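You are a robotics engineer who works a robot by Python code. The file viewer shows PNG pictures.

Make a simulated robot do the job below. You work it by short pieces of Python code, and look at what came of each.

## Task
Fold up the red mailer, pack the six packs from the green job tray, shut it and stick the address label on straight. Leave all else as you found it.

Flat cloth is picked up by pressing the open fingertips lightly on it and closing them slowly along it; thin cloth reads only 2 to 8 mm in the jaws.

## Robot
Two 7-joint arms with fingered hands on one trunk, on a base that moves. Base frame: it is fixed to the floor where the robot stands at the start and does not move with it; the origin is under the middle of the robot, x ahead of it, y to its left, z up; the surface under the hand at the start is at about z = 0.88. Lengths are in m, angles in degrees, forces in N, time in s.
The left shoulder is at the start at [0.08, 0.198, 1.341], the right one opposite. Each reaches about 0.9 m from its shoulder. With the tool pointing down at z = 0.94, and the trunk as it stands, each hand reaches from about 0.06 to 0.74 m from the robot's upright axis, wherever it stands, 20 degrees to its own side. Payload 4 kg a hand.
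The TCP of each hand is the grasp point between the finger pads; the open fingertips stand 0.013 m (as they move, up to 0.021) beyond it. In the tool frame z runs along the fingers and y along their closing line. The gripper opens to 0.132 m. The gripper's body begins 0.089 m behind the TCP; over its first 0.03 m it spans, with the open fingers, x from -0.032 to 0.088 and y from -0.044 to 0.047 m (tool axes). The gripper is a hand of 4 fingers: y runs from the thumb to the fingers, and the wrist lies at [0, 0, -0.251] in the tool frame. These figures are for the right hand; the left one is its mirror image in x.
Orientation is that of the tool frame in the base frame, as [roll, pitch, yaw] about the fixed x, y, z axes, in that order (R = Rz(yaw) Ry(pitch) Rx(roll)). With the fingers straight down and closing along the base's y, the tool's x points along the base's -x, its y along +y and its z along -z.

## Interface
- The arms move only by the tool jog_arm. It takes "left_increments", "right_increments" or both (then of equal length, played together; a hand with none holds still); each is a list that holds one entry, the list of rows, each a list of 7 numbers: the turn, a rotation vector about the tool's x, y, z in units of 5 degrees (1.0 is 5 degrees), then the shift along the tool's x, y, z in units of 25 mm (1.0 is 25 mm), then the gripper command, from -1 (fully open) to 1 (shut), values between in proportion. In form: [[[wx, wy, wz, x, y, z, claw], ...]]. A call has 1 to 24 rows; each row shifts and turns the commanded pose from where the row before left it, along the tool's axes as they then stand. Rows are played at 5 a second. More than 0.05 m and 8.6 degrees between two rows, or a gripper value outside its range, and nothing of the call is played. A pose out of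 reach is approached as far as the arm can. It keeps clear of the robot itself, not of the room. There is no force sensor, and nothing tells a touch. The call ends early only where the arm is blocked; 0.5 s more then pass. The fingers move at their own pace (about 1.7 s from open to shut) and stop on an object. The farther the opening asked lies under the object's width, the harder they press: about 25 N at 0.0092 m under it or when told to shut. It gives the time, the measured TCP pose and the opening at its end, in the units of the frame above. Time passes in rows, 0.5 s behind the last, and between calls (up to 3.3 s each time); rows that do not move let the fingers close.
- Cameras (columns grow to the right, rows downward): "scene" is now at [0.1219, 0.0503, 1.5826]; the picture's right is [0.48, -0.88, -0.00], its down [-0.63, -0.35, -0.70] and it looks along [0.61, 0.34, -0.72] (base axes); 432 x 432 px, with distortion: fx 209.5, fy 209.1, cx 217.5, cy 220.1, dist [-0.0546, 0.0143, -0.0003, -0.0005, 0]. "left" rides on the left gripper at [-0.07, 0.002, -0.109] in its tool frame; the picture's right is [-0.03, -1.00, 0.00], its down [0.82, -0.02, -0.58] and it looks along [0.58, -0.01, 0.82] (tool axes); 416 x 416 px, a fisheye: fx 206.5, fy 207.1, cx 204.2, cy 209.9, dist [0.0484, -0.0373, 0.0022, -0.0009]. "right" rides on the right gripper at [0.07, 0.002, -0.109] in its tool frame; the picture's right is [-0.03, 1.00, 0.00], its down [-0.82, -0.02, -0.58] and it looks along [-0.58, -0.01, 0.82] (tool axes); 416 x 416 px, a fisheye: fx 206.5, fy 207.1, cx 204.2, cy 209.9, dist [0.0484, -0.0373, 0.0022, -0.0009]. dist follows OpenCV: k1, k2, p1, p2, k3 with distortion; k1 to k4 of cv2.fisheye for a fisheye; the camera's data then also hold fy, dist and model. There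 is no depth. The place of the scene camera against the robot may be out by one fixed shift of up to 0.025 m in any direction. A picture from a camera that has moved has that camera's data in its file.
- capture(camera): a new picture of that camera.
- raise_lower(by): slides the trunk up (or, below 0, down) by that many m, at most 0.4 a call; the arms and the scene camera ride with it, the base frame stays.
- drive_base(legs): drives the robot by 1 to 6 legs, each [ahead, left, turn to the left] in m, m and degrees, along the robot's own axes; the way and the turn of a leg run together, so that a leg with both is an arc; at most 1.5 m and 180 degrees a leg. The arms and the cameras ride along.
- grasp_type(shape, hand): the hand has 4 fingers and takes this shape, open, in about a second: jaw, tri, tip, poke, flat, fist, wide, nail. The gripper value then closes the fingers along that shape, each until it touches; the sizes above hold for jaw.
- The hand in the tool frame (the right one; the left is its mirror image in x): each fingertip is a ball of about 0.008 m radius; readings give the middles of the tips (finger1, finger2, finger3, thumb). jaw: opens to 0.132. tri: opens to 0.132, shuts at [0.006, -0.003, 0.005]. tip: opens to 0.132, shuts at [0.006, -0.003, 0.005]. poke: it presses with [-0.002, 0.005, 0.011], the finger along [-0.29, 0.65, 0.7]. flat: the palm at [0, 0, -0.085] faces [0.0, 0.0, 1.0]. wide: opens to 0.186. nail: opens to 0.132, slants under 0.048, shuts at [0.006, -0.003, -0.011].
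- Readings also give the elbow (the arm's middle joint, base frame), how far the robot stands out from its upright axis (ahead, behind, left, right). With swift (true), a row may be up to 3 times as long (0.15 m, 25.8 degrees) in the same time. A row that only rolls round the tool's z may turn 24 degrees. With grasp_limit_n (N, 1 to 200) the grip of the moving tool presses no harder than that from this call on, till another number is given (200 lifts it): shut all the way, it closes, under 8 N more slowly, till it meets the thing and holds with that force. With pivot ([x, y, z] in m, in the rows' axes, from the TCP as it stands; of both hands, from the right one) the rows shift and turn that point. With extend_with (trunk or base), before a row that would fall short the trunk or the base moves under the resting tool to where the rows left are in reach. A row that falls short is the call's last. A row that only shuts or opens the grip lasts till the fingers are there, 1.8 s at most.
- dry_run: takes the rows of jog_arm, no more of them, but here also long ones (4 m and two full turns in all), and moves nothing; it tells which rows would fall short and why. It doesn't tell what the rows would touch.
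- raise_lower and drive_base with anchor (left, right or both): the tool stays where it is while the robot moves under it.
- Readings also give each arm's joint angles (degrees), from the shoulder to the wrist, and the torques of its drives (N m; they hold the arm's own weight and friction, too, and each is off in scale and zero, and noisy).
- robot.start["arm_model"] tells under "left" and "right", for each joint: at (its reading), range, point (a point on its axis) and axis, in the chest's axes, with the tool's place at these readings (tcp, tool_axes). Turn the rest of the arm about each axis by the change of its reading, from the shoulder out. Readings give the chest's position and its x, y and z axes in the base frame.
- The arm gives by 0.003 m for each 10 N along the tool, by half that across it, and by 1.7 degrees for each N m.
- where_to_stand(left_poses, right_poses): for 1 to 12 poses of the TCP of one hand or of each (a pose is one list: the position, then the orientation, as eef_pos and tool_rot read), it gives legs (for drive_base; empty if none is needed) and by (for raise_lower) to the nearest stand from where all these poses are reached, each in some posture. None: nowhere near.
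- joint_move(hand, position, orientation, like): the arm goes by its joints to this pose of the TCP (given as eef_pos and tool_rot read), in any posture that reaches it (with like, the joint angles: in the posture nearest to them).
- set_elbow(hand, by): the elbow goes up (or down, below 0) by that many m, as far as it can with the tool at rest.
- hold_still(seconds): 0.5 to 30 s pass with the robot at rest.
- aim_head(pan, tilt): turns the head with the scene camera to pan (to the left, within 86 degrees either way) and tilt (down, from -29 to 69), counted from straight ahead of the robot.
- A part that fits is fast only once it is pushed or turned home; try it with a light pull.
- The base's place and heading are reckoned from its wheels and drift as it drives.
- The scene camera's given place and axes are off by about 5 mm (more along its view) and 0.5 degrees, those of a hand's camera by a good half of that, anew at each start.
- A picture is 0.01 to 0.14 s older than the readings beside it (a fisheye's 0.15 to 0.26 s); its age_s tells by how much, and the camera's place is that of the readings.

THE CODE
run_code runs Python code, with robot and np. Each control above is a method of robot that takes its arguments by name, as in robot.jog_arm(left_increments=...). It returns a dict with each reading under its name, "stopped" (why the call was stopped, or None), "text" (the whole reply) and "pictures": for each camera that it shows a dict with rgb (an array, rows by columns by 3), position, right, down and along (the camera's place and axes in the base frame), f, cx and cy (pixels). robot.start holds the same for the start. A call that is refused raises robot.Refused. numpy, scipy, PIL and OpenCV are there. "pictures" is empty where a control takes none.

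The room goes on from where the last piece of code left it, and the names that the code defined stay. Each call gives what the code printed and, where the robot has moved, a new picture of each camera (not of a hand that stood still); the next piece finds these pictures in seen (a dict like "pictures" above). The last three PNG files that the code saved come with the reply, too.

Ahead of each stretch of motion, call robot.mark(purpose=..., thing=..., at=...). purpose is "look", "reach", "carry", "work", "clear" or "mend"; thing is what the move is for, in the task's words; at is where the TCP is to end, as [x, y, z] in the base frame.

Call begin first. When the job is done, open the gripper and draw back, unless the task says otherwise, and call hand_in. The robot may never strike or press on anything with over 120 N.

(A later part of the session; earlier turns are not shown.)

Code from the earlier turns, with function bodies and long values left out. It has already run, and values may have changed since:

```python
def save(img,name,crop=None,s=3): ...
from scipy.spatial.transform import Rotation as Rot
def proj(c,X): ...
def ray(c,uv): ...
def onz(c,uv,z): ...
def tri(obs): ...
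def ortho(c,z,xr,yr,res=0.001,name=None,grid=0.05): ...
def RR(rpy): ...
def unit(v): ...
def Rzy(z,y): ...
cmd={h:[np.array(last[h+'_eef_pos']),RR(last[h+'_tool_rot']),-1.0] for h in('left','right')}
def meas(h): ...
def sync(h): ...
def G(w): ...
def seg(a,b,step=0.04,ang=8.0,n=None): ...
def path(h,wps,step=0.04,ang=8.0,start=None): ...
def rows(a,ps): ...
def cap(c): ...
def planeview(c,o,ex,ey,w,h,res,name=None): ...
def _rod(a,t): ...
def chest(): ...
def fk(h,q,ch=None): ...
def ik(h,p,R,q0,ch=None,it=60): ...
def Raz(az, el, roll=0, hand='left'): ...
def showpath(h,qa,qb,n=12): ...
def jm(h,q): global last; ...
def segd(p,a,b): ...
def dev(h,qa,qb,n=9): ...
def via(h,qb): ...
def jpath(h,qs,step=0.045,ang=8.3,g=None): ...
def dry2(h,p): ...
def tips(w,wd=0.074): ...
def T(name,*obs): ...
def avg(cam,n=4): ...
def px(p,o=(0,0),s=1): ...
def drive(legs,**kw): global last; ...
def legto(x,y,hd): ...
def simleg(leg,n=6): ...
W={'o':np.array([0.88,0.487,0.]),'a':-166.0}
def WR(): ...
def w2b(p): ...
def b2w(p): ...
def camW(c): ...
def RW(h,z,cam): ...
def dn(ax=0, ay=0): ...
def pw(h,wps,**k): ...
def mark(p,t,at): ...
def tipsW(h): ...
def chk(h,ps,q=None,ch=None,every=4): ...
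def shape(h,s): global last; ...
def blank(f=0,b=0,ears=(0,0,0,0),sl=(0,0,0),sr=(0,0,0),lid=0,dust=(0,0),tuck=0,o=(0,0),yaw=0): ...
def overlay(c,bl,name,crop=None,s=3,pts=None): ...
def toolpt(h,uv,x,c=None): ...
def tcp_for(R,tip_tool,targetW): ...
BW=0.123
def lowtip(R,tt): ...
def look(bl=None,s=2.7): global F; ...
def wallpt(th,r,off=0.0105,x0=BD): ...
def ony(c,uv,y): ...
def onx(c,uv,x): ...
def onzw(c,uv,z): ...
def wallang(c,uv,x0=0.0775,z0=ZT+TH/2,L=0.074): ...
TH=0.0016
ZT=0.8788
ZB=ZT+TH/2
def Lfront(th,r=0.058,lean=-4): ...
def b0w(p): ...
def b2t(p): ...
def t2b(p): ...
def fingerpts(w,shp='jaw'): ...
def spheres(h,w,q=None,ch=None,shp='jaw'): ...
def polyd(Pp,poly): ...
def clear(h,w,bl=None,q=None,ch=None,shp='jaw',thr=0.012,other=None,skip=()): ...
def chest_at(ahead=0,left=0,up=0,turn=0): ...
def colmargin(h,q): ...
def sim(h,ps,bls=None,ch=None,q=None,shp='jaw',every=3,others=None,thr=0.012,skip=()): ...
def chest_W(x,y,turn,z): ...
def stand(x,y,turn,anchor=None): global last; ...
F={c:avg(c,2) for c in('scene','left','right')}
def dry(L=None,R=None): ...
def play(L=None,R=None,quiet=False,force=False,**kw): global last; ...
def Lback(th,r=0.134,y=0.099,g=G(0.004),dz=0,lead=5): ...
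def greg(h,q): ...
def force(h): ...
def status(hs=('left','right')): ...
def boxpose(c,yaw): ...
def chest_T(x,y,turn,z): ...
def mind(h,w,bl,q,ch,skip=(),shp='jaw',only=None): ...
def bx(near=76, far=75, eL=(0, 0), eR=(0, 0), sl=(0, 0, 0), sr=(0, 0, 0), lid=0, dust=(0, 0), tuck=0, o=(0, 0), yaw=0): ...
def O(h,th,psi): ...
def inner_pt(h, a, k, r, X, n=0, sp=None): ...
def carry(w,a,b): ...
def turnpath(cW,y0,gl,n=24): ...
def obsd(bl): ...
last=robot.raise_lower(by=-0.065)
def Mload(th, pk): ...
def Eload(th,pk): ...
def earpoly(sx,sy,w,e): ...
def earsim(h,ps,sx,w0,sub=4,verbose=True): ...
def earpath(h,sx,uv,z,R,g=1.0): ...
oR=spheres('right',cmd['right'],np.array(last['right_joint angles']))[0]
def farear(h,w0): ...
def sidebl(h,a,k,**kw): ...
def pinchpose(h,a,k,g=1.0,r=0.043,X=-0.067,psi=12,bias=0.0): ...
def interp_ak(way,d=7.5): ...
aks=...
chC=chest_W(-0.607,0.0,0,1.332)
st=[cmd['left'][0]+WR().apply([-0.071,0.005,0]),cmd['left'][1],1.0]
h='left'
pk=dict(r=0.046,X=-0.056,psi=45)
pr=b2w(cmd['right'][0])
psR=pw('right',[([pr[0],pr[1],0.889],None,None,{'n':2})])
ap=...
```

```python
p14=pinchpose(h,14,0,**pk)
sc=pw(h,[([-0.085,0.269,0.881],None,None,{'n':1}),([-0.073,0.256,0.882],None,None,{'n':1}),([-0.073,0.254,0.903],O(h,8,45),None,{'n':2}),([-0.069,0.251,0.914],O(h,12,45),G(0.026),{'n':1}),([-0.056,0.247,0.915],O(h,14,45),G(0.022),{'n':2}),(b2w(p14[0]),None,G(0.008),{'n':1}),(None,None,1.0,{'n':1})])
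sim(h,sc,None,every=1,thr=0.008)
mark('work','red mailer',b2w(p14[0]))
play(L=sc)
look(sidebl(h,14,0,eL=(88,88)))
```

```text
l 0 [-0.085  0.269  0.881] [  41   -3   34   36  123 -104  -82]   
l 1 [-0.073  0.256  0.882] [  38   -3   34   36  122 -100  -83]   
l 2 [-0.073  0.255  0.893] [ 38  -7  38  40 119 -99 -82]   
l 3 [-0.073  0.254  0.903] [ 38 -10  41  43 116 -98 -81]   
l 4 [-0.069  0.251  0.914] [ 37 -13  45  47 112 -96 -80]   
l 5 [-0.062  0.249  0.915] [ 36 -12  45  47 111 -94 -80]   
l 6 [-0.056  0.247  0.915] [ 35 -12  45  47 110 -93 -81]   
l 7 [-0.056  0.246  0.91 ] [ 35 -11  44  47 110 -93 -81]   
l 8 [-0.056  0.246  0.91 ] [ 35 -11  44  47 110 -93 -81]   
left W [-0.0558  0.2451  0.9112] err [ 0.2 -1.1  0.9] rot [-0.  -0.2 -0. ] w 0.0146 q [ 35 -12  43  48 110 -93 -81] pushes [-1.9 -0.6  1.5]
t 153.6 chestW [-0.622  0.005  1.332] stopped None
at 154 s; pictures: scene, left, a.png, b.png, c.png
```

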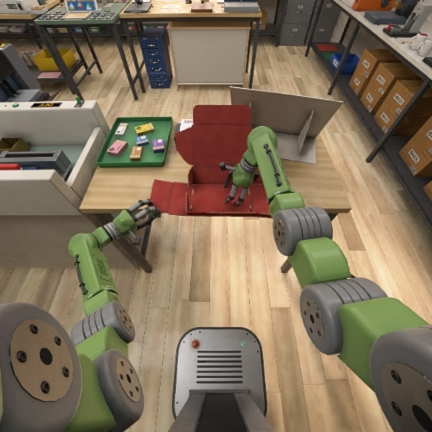

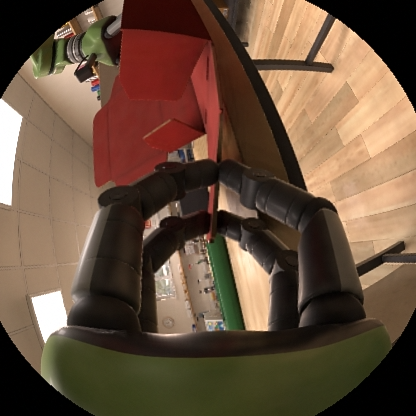

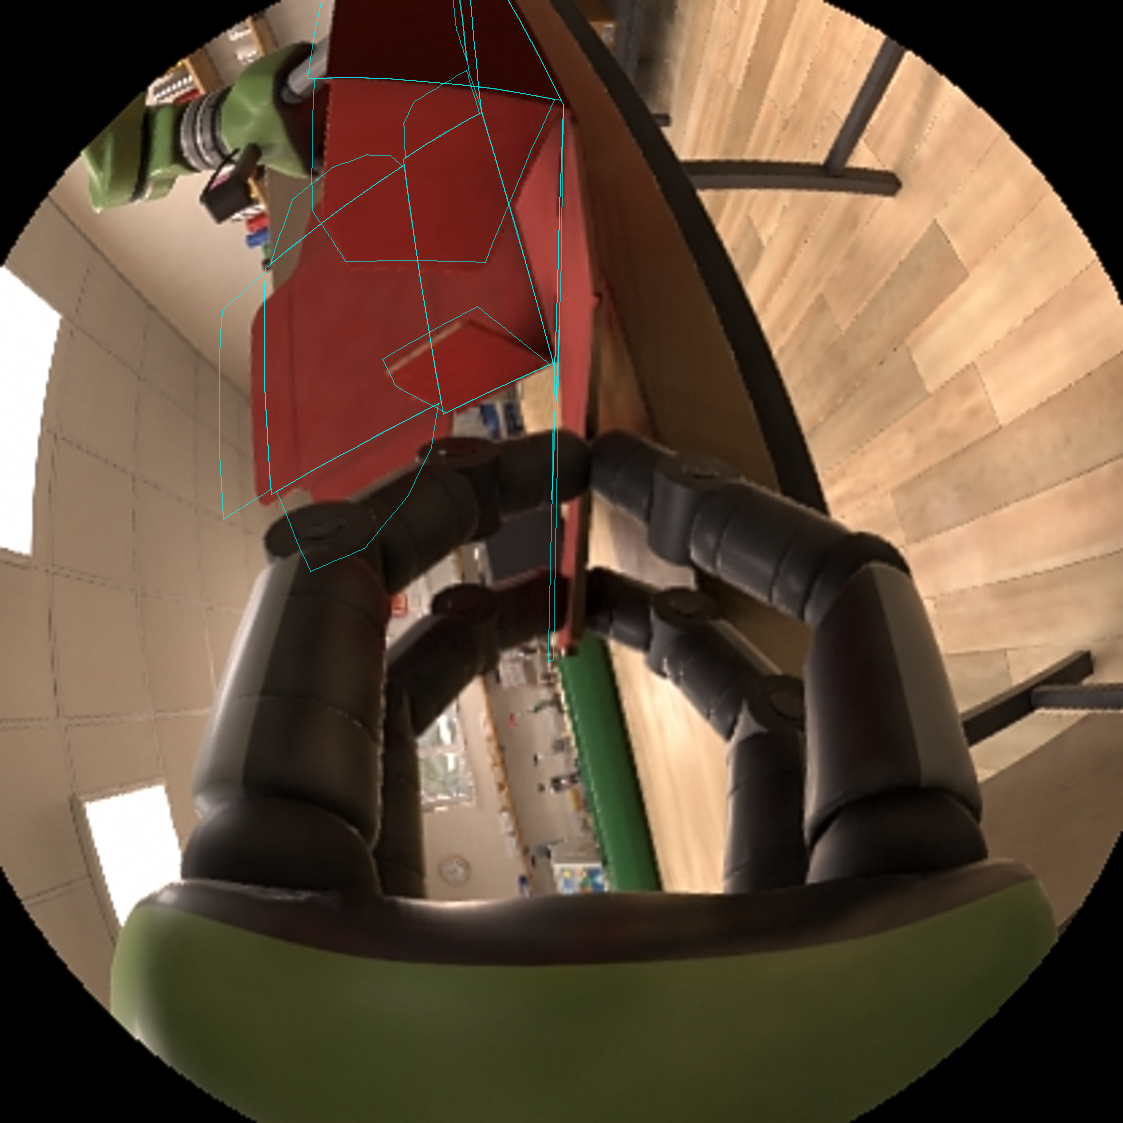

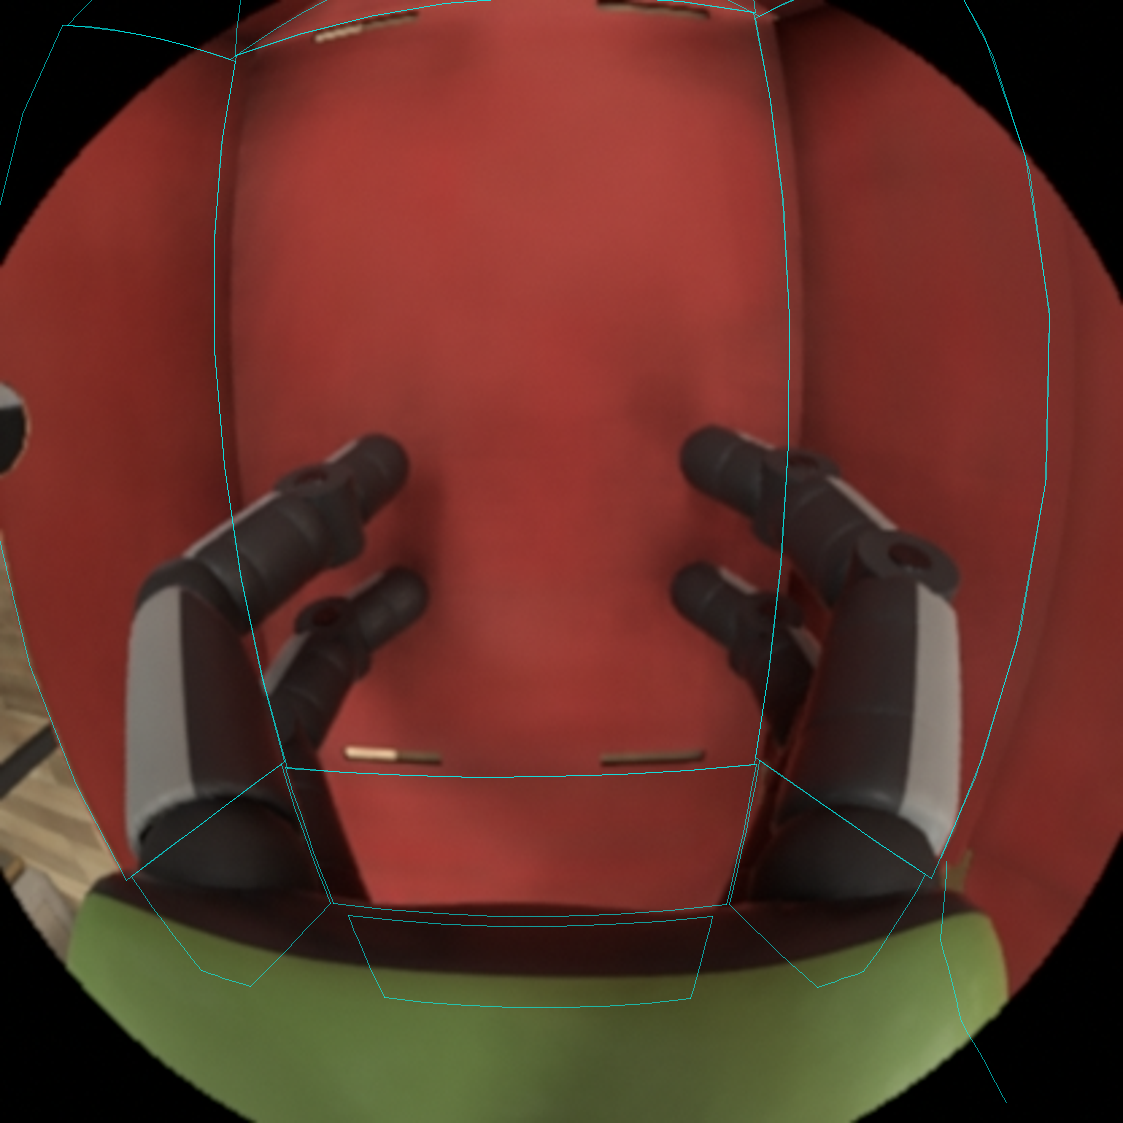

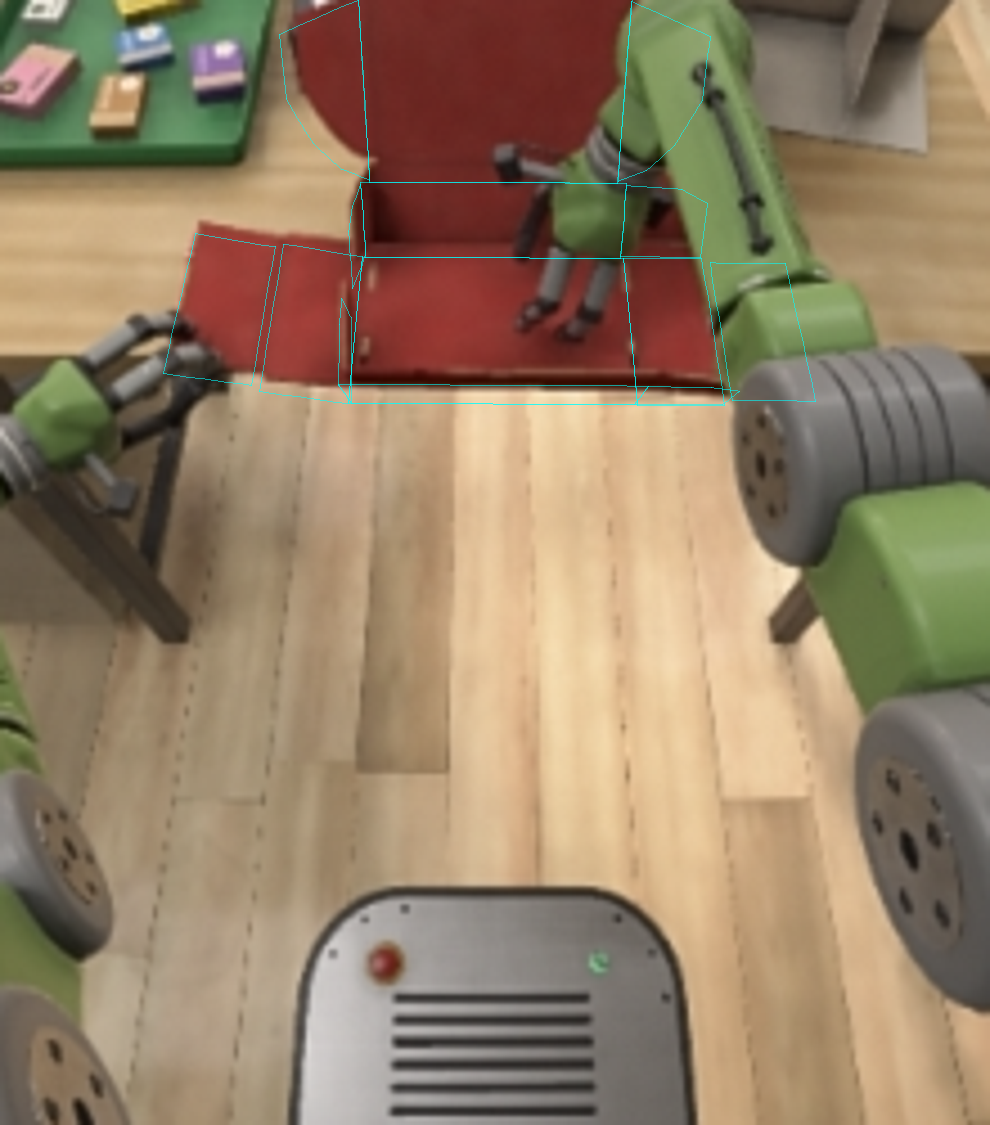

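```python
ortho(camW(F['right']),ZT+TH,(-0.1,0.1),(-0.16,0.16),0.0003,'a.png',0.02); status()
```

```text
left W [-0.0558  0.2451  0.9112] err [ 0.2 -1.1  0.9] rot [-0.  -0.2 -0. ] w 0.0146 q [ 35 -12  43  48 110 -93 -81] pushes [-1.9 -0.6  1.5]
right W [ 0.0132 -0.0406  0.9044] err [ 3.6 -1.5 15.4] rot [-0.8  0.2 -0.3] w 0.0602 q [  -7   30   36   28   55 -112   45] pushes [  9.4   2.2 -31.3]
t 153.6 chestW [-0.622  0.005  1.332] stopped None
at 154 s; pictures: a.png
```

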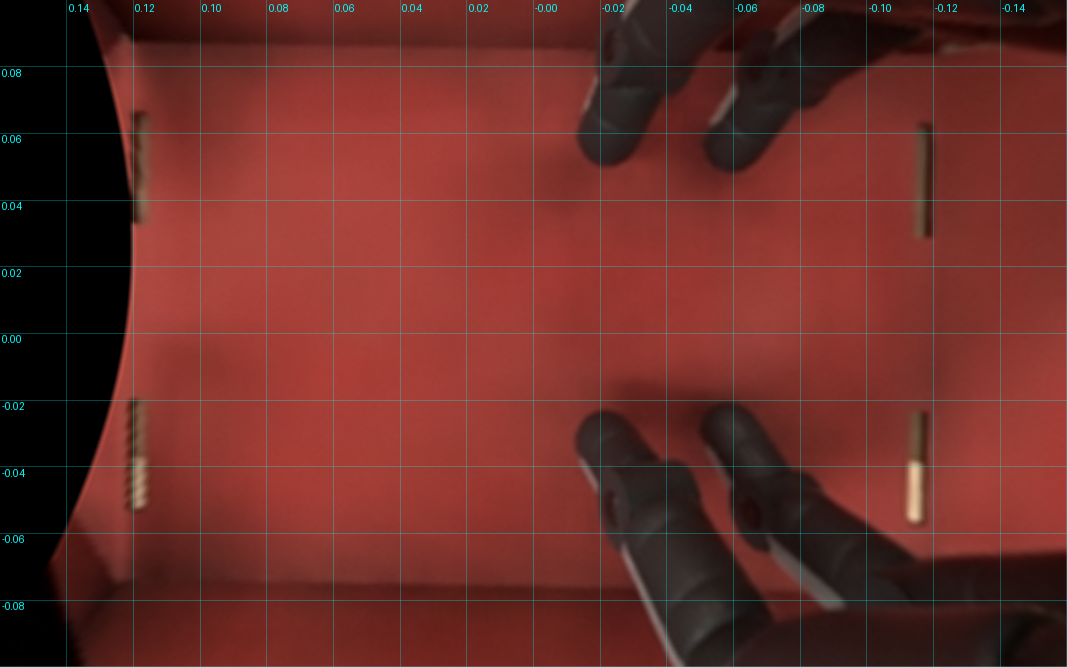

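```python
W['o']=w2b([0.005,0.001,0]); W['a']-=0.85
def mkpinch(h,a0,n):
    s=1 if h=='left' else -1; p=b2w(cmd[h][0]); R0=cmd[h][1]
    r=np.hypot(s*p[1]-BW,p[2]-ZB)-0.081; X=p[0]; print('r',r,'X',X)
    def f(a,k,g=1.0,bias=0.0005):
        q=inner_pt(h,a,k,r,X,n)-bias*np.array([0,s*np.cos(np.radians(a)),np.sin(np.radians(a))])
        return [w2b(q),WR()*Rot.from_euler('x',s*(a+k-a0),degrees=True)*WR().inv()*R0,g]
    return f
pf=mkpinch(h,13,-0.0035); print(b2w(pf(13,0)[0]),b2w(cmd[h][0]))
aks=interp_ak([(13,0),(10,30),(10,50)]); rl=[pf(a,k) for a,k in aks]
sim(h,rl,[sidebl(h,a,k,eL=(88,88)) for a,k in aks],skip=('innerL','innerR'))
mark('work','red mailer',b2w(rl[-1][0]))
play(L=rl); status(['right'])
look(sidebl(h,10,50,eL=(88,88)))
```

```text
r 0.04412635358388965 X -0.06463117809939971
[-0.06463118  0.24364486  0.91104512] [-0.06463118  0.24429565  0.91032408]
l 0 [-0.065  0.242  0.915] [ 34 -15  47  52 103 -90 -81]   
l 3 [-0.065  0.233  0.926] [ 28 -24  54  65  83 -84 -81]   
l 6 [-0.065  0.22   0.936] [ 19 -31  59  75  60 -78 -80]   
left W [-0.064   0.2211  0.9367] err [0.6 1.  0.4] rot [ 0.  -0.1  0.3] w 0.0135 q [ 19 -31  58  76  60 -77 -80] pushes [-2.8 -0.2  0.4]
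t 155.5 chestW [-0.626 -0.008  1.336] stopped None
right W [ 0.0091 -0.0416  0.9046] err [ 4.  -1.5 15.6] rot [-0.8  0.1 -0.4] w 0.0602 q [  -7   31   36   28   54 -111   45] pushes [  7.9   2.1 -29. ]
t 155.5 chestW [-0.626 -0.008  1.336] stopped None
at 155 s; pictures: scene, left, a.png, b.png, c.png
```

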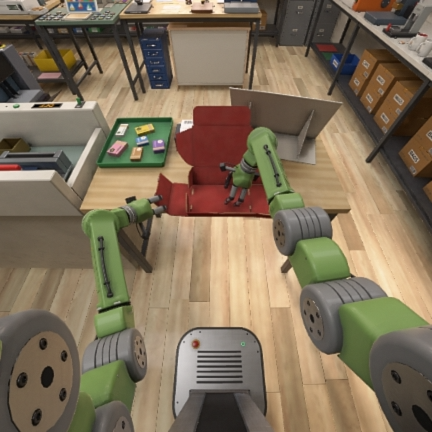

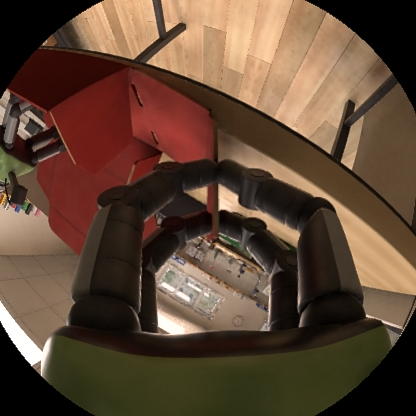

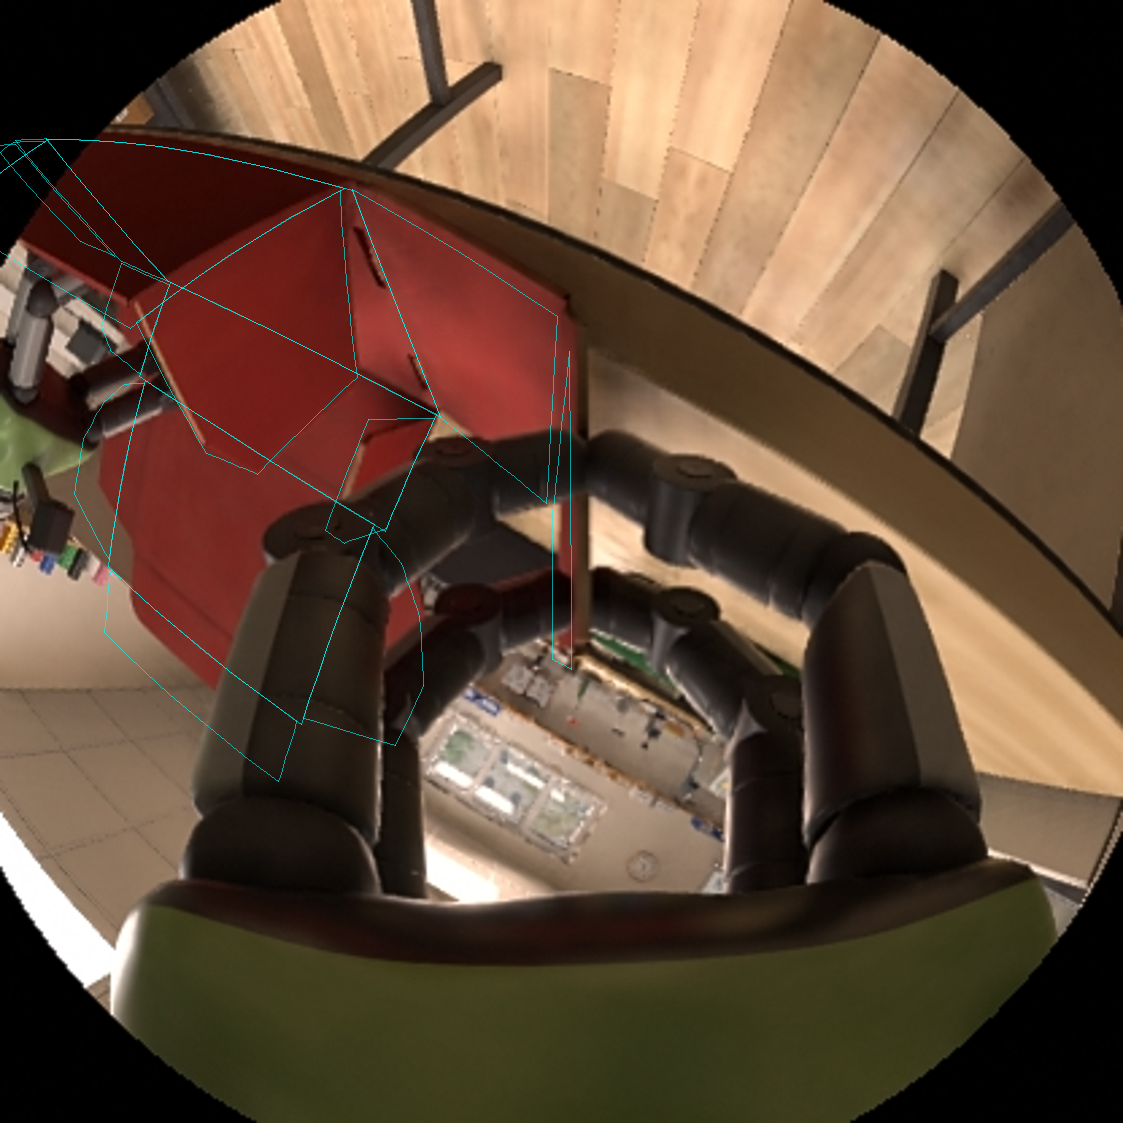

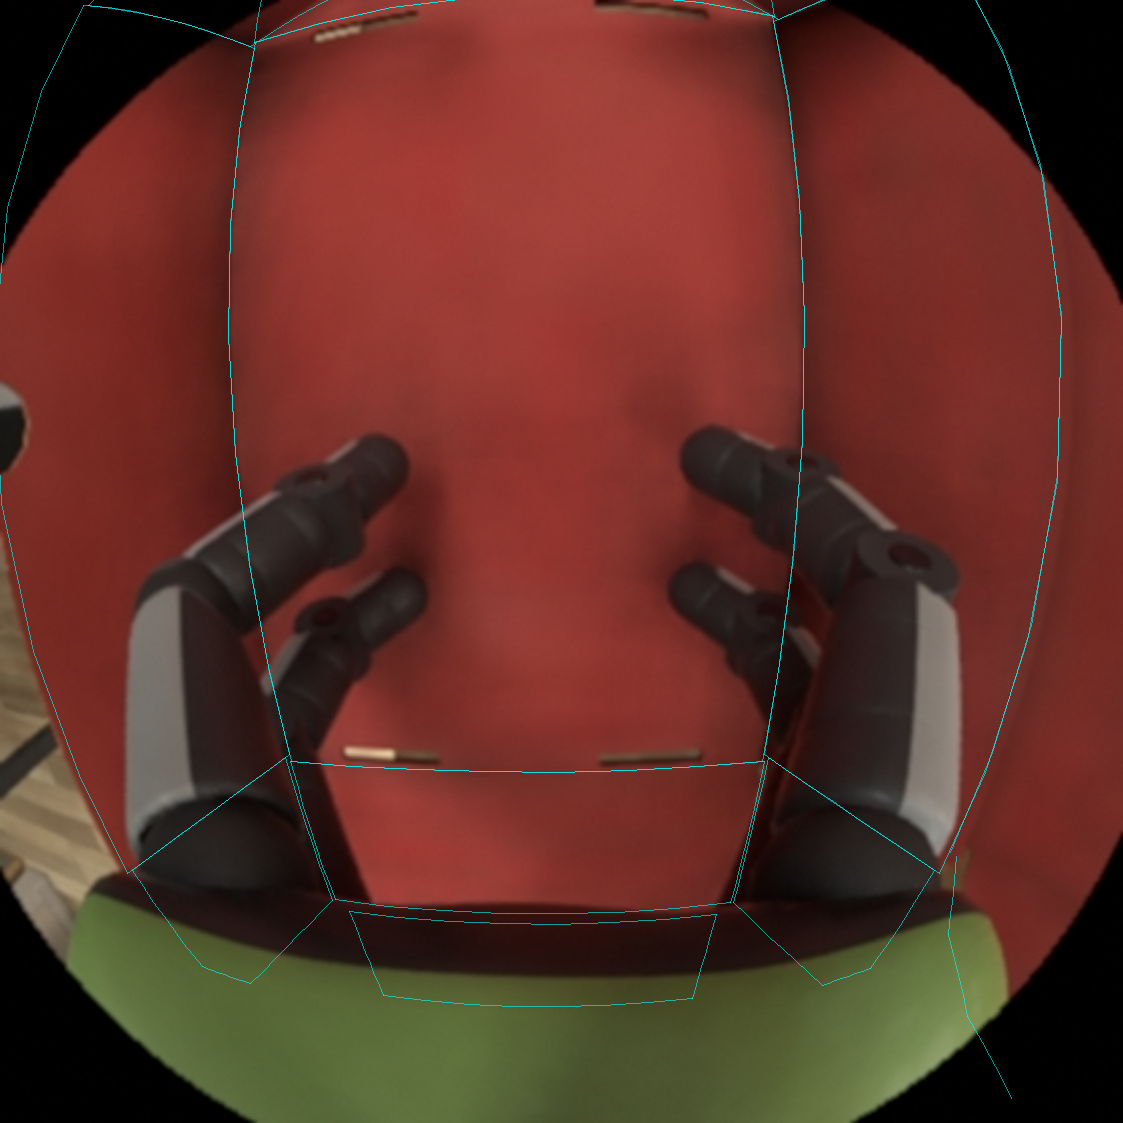

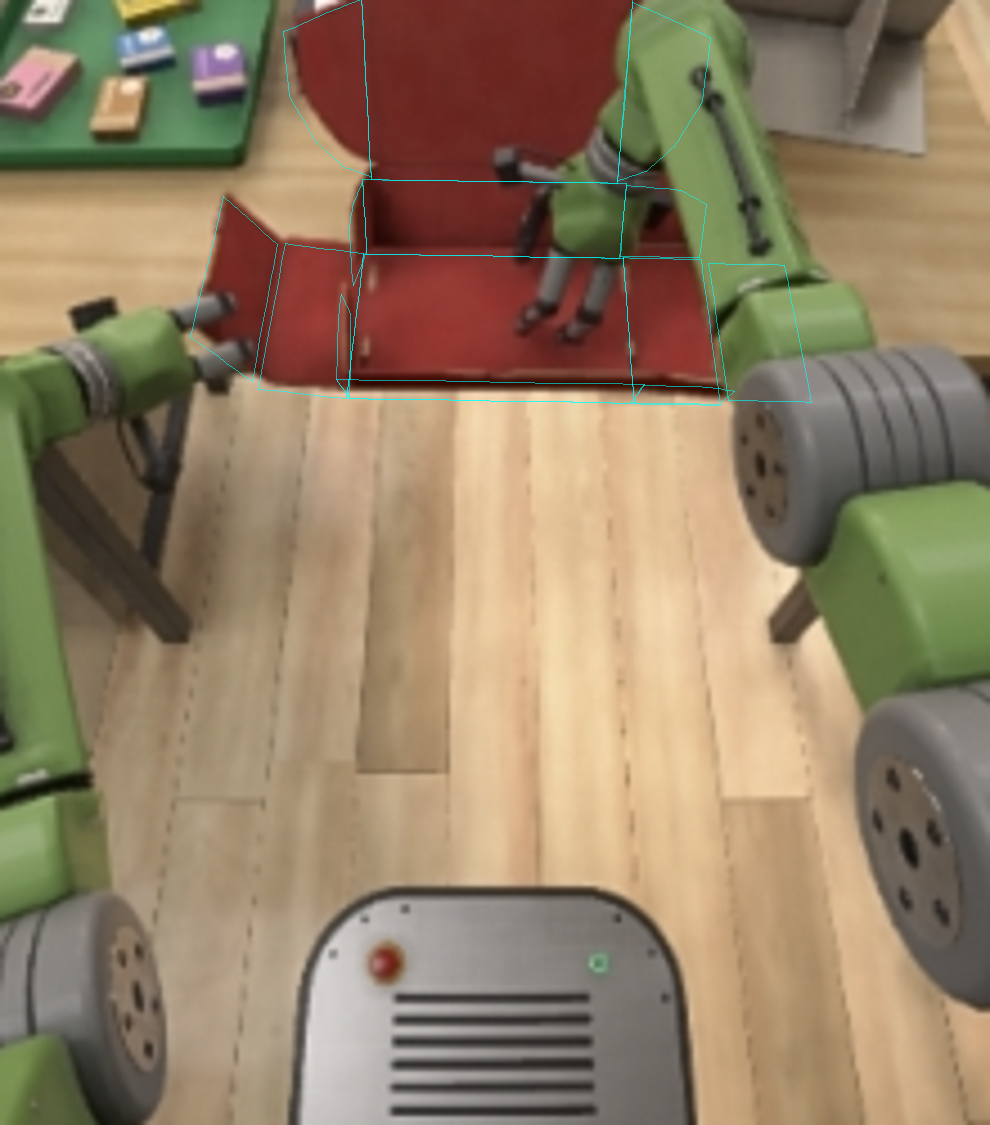

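```python
aks=interp_ak([(10,50),(10,75),(10,102),(35,84),(58,62),(78,44),(93,31)]); rl=[pf(a,k) for a,k in aks]
oR=spheres('right',cmd['right'],np.array(last['right_joint angles']))[0]
Q=sim(h,rl,[sidebl(h,a,k,eL=(88,88)) for a,k in aks],skip=('innerL','innerR'),others=[oR],thr=0.006,every=4)
Sx=spheres(h,rl[-1],Q[-1])[0]; print('gap to right arm',(np.linalg.norm(Sx[:,None,:3]-oR[None,:,:3],axis=2)-oR[None,:,3]-Sx[:,None,3]).min())
print(dry(rl,None))
```

```text
l 0 [-0.065  0.215  0.938] [ 16 -33  59  78  52 -76 -79]   
l 2 [-0.065  0.206  0.941] [  8 -35  60  81  35 -73 -75]  COLUMN 0.008 
l 4 [-0.065  0.195  0.942] [ -2 -35  59  83  17 -72 -70]   
l 7 [-0.065  0.179  0.938] [-16 -32  56  80  -9 -75 -61]   mid-frontearR 2
l 8 [-0.065  0.176  0.945] [-17 -32  57  80 -10 -77 -60]   mid-front 2 | mid-frontearR 3
l 9 [-0.065  0.171  0.953] [-19 -31  57  80 -11 -79 -59]   mid-front 0 | mid-frontearR 1
l 10 [-0.065  0.166  0.959] [-20 -31  58  80 -13 -81 -58]   mid-front 1 | mid-frontearR 3
l 11 [-0.065  0.16   0.965] [-22 -30  58  79 -14 -83 -57]   mid-front 3 | mid-frontearR 3
l 12 [-0.065  0.155  0.971] [-23 -30  58  79 -14 -85 -56]   mid-frontearR 5
l 13 [-0.065  0.15   0.977] [-24 -29  59  79 -14 -86 -55]   dist-frontearR 6
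l 16 [-0.065  0.129  0.989] [-28 -27  60  77 -15 -91 -52]   
l 20 [-0.065  0.089  0.994] [-34 -22  59  72 -18 -96 -47]   
gap to right arm 0.04361573870999318
True
at 155 s; pictures: scene
```

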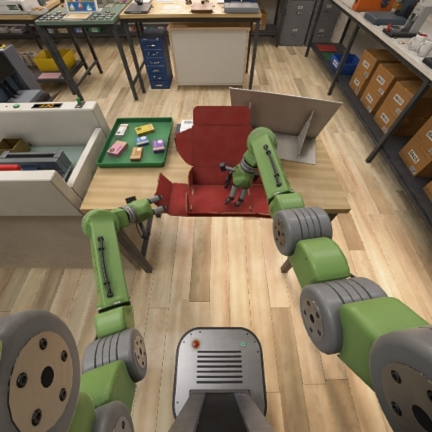

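```python
aks=interp_ak([(10,50),(8,75),(7,100),(30,75),(55,53),(78,40),(93,31)]); rl=[pf(a,k) for a,k in aks]
Q=sim(h,rl,[sidebl(h,a,k,eL=(88,88)) for a,k in aks],skip=('innerL','innerR'),others=[oR],thr=0.005,every=40)
mark('work','red mailer',b2w(rl[-1][0]))
play(L=rl); status(['right'])
look(sidebl(h,93,31,eL=(92,92)))
```

```text
l 0 [-0.065  0.216  0.938] [ 16 -32  59  78  53 -76 -79]   
l 2 [-0.065  0.207  0.939] [  9 -35  59  81  37 -73 -76]  COLUMN 0.010 
l 21 [-0.065  0.089  0.994] [-34 -22  60  72 -18 -96 -47]   
left W [-0.0639  0.0881  0.9958] err [ 0.7 -1.3  1.5] rot [0.5 0.2 0.2] w 0.0143 q [-35 -22  60  72 -18 -97 -47] pushes [ 0.8 -3.1 -4.4]
t 160.4 chestW [-0.627 -0.009  1.337] stopped None
right W [ 0.0141 -0.0404  0.9019] err [ 9.  -0.3 12.9] rot [-0.6 -0.8 -0.1] w 0.056 q [  -7   30   36   28   54 -110   44] pushes [ -1.9   1.4 -26. ]
t 160.4 chestW [-0.627 -0.009  1.337] stopped None
at 160 s; pictures: scene, right, left, a.png, b.png, c.png
```

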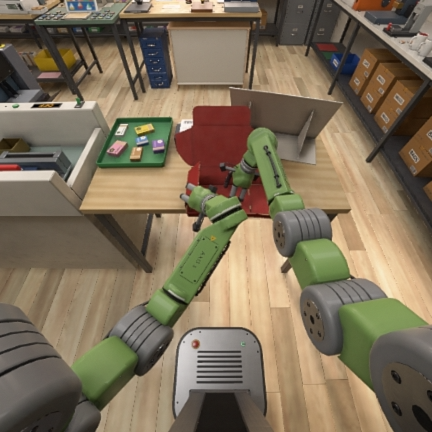

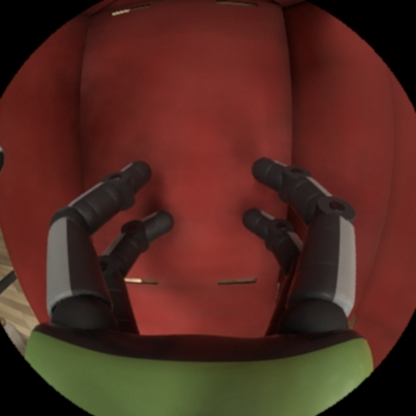

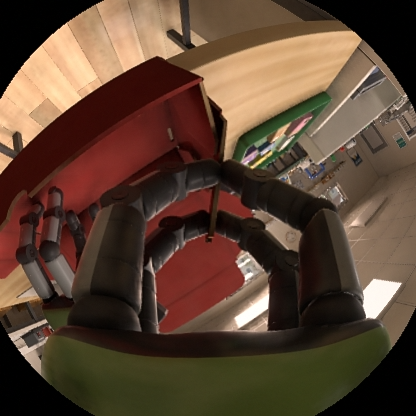

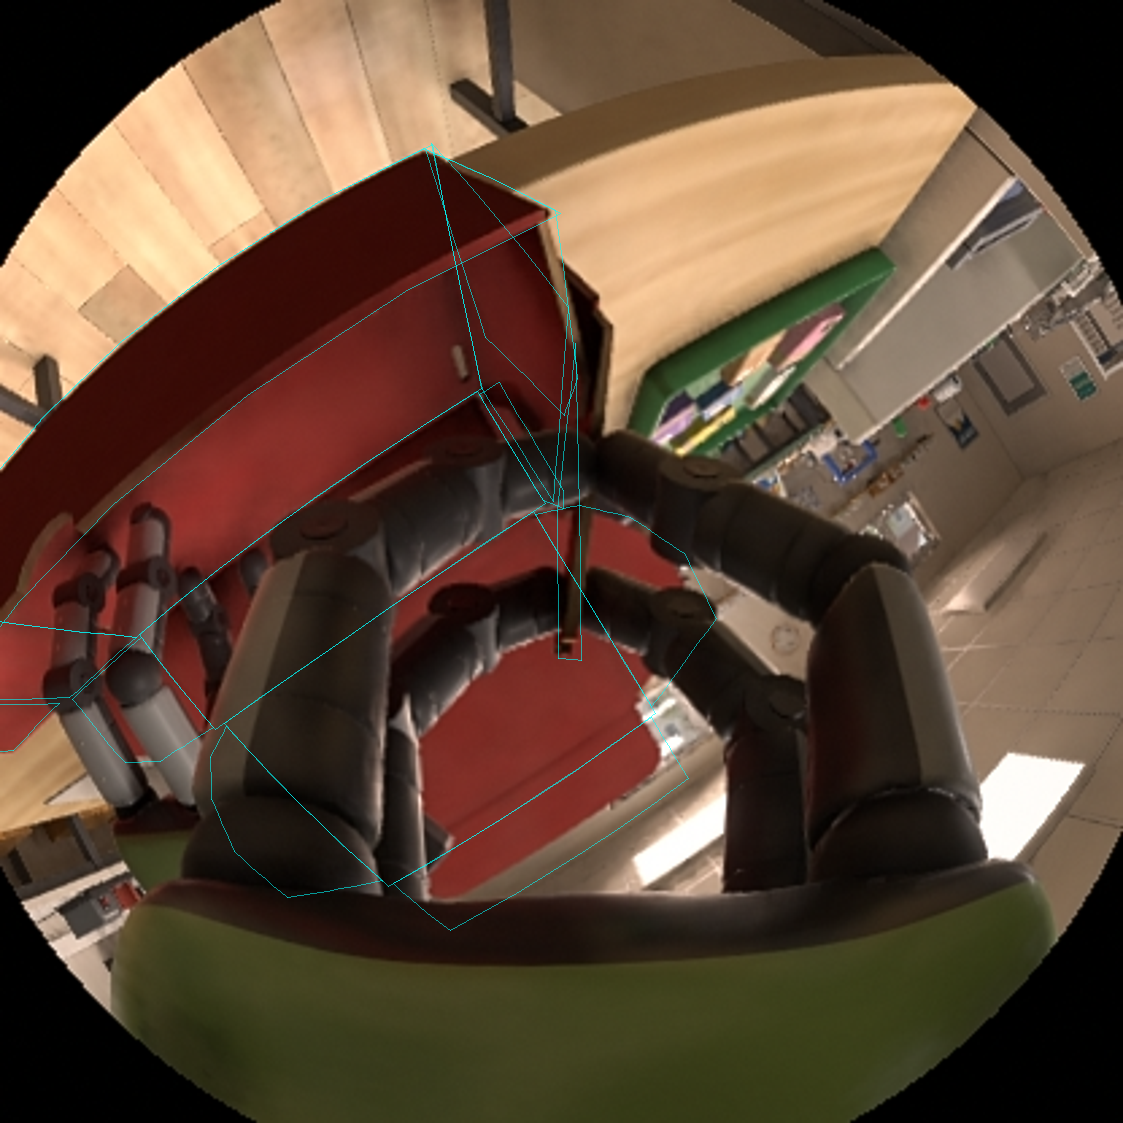

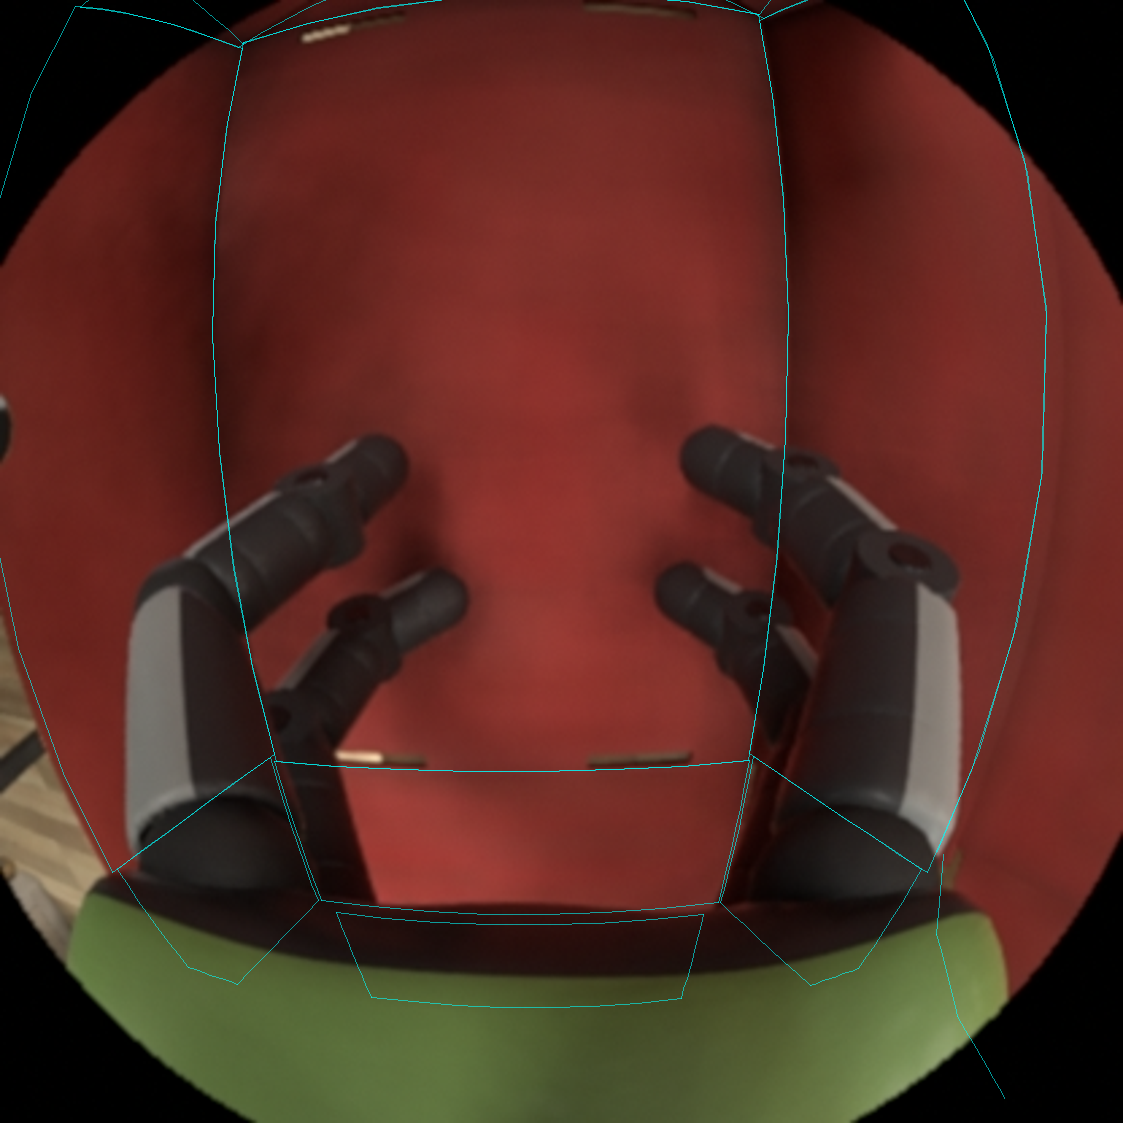

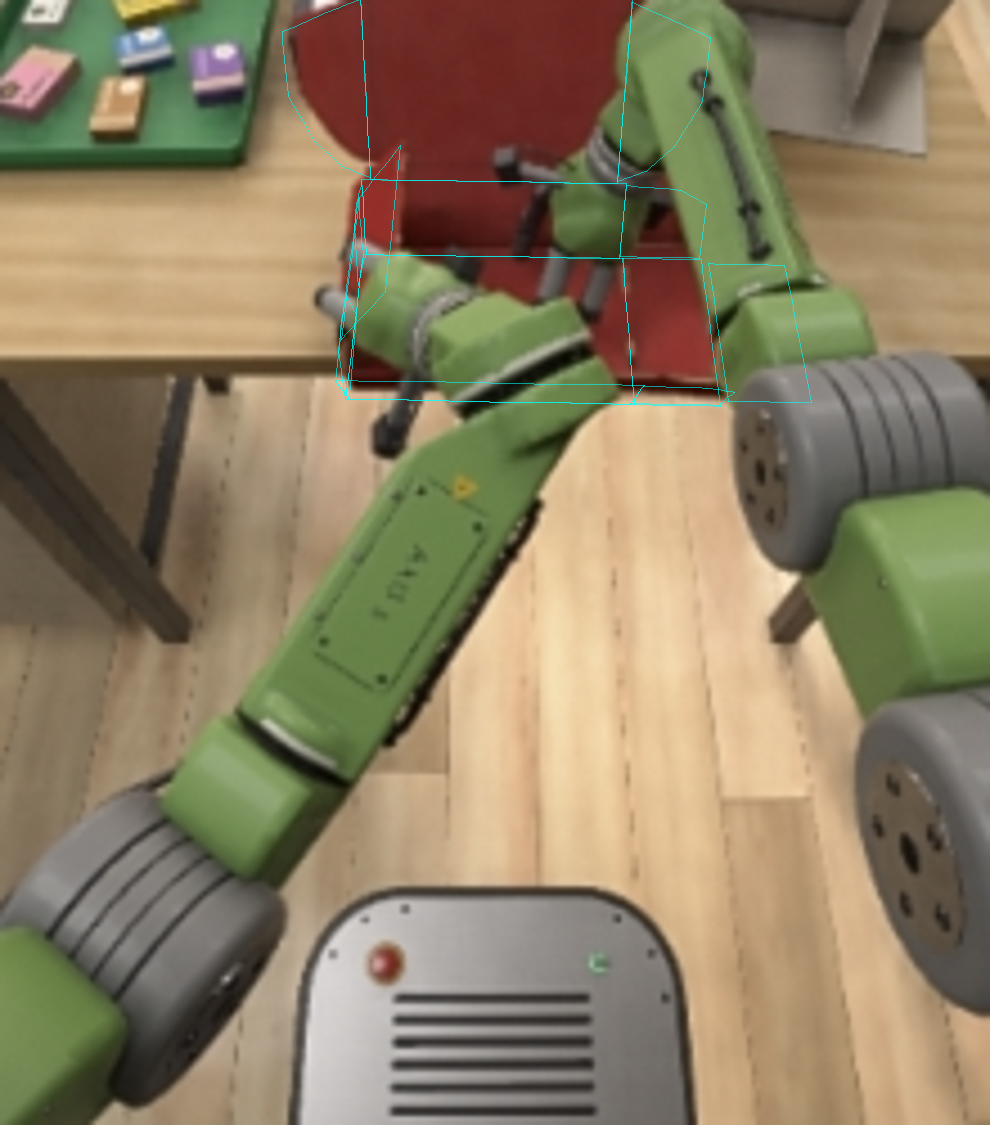

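```python
aks=interp_ak([(93,31),(50,34)]); rl=[pf(a,k) for a,k in aks]
zt=(WR().inv()*rl[-1][1]).apply([0,0,1]); p=b2w(rl[-1][0])
rt=pw(h,[(None,None,G(0.035),{'n':1}),(p-0.02*zt+[0,0.004,0],None,None,{'n':1}),(p-0.042*zt+[0,0.012,0],None,G(0.045),{'n':1}),([-0.085,0.245,1.01],O(h,66,60),G(0.06)),([-0.03,0.27,0.975],O(h,50,82),G(0.066))],start=rl[-1])
sim(h,rt,sidebl(h,46,34,eL=(88,88)),every=3)
mark('clear','red mailer',b2w(rt[-1][0]))
play(L=rl+rt); status(['right'])
look(sidebl(h,46,34,eL=(88,88)))
```

```text
l 0 [-0.065  0.174  0.987] [ -1 -36  66  84  26 -80 -65]   tip-innerR 5
l 1 [-0.079  0.179  1.   ] [  0 -40  67  88  28 -83 -65]   tip-innerR 7
l 3 [-0.092  0.203  1.014] [  8 -41  73  86  41 -92 -66]  COLUMN 0.005 
l 4 [-0.09   0.217  1.013] [ 13 -37  76  79  51 -99 -66]  COLUMN 0.010 tip-innerR 10
l 5 [-0.087  0.231  1.011] [  18  -32   78   71   60 -106  -64]   tip-innerR 12
l 6 [-0.085  0.245  1.01 ] [  22  -27   79   62   68 -112  -62]   
l 9 [-0.044  0.264  0.984] [  25    8   66   26   83 -125  -61]   
l 10 [-0.03   0.27   0.975] [  25   23   54   16   86 -127  -62]   
left W [-0.0293  0.2706  0.977 ] err [0.7 0.6 2. ] rot [-0.2 -0.1  0.1] w 0.0653 q [  25   22   55   20   88 -131  -58] pushes [0.8 0.  0. ]
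t 165.7 chestW [-0.627 -0.007  1.328] stopped None
right W [ 0.0116 -0.0406  0.9036] err [ 6.4 -0.6 14.6] rot [-0.8  0.3 -0. ] w 0.0603 q [  -7   30   38   26   55 -112   45] pushes [  3.6   2.5 -28.6]
t 165.7 chestW [-0.627 -0.007  1.328] stopped None
at 166 s; pictures: scene, right, left, a.png, b.png, c.png
```

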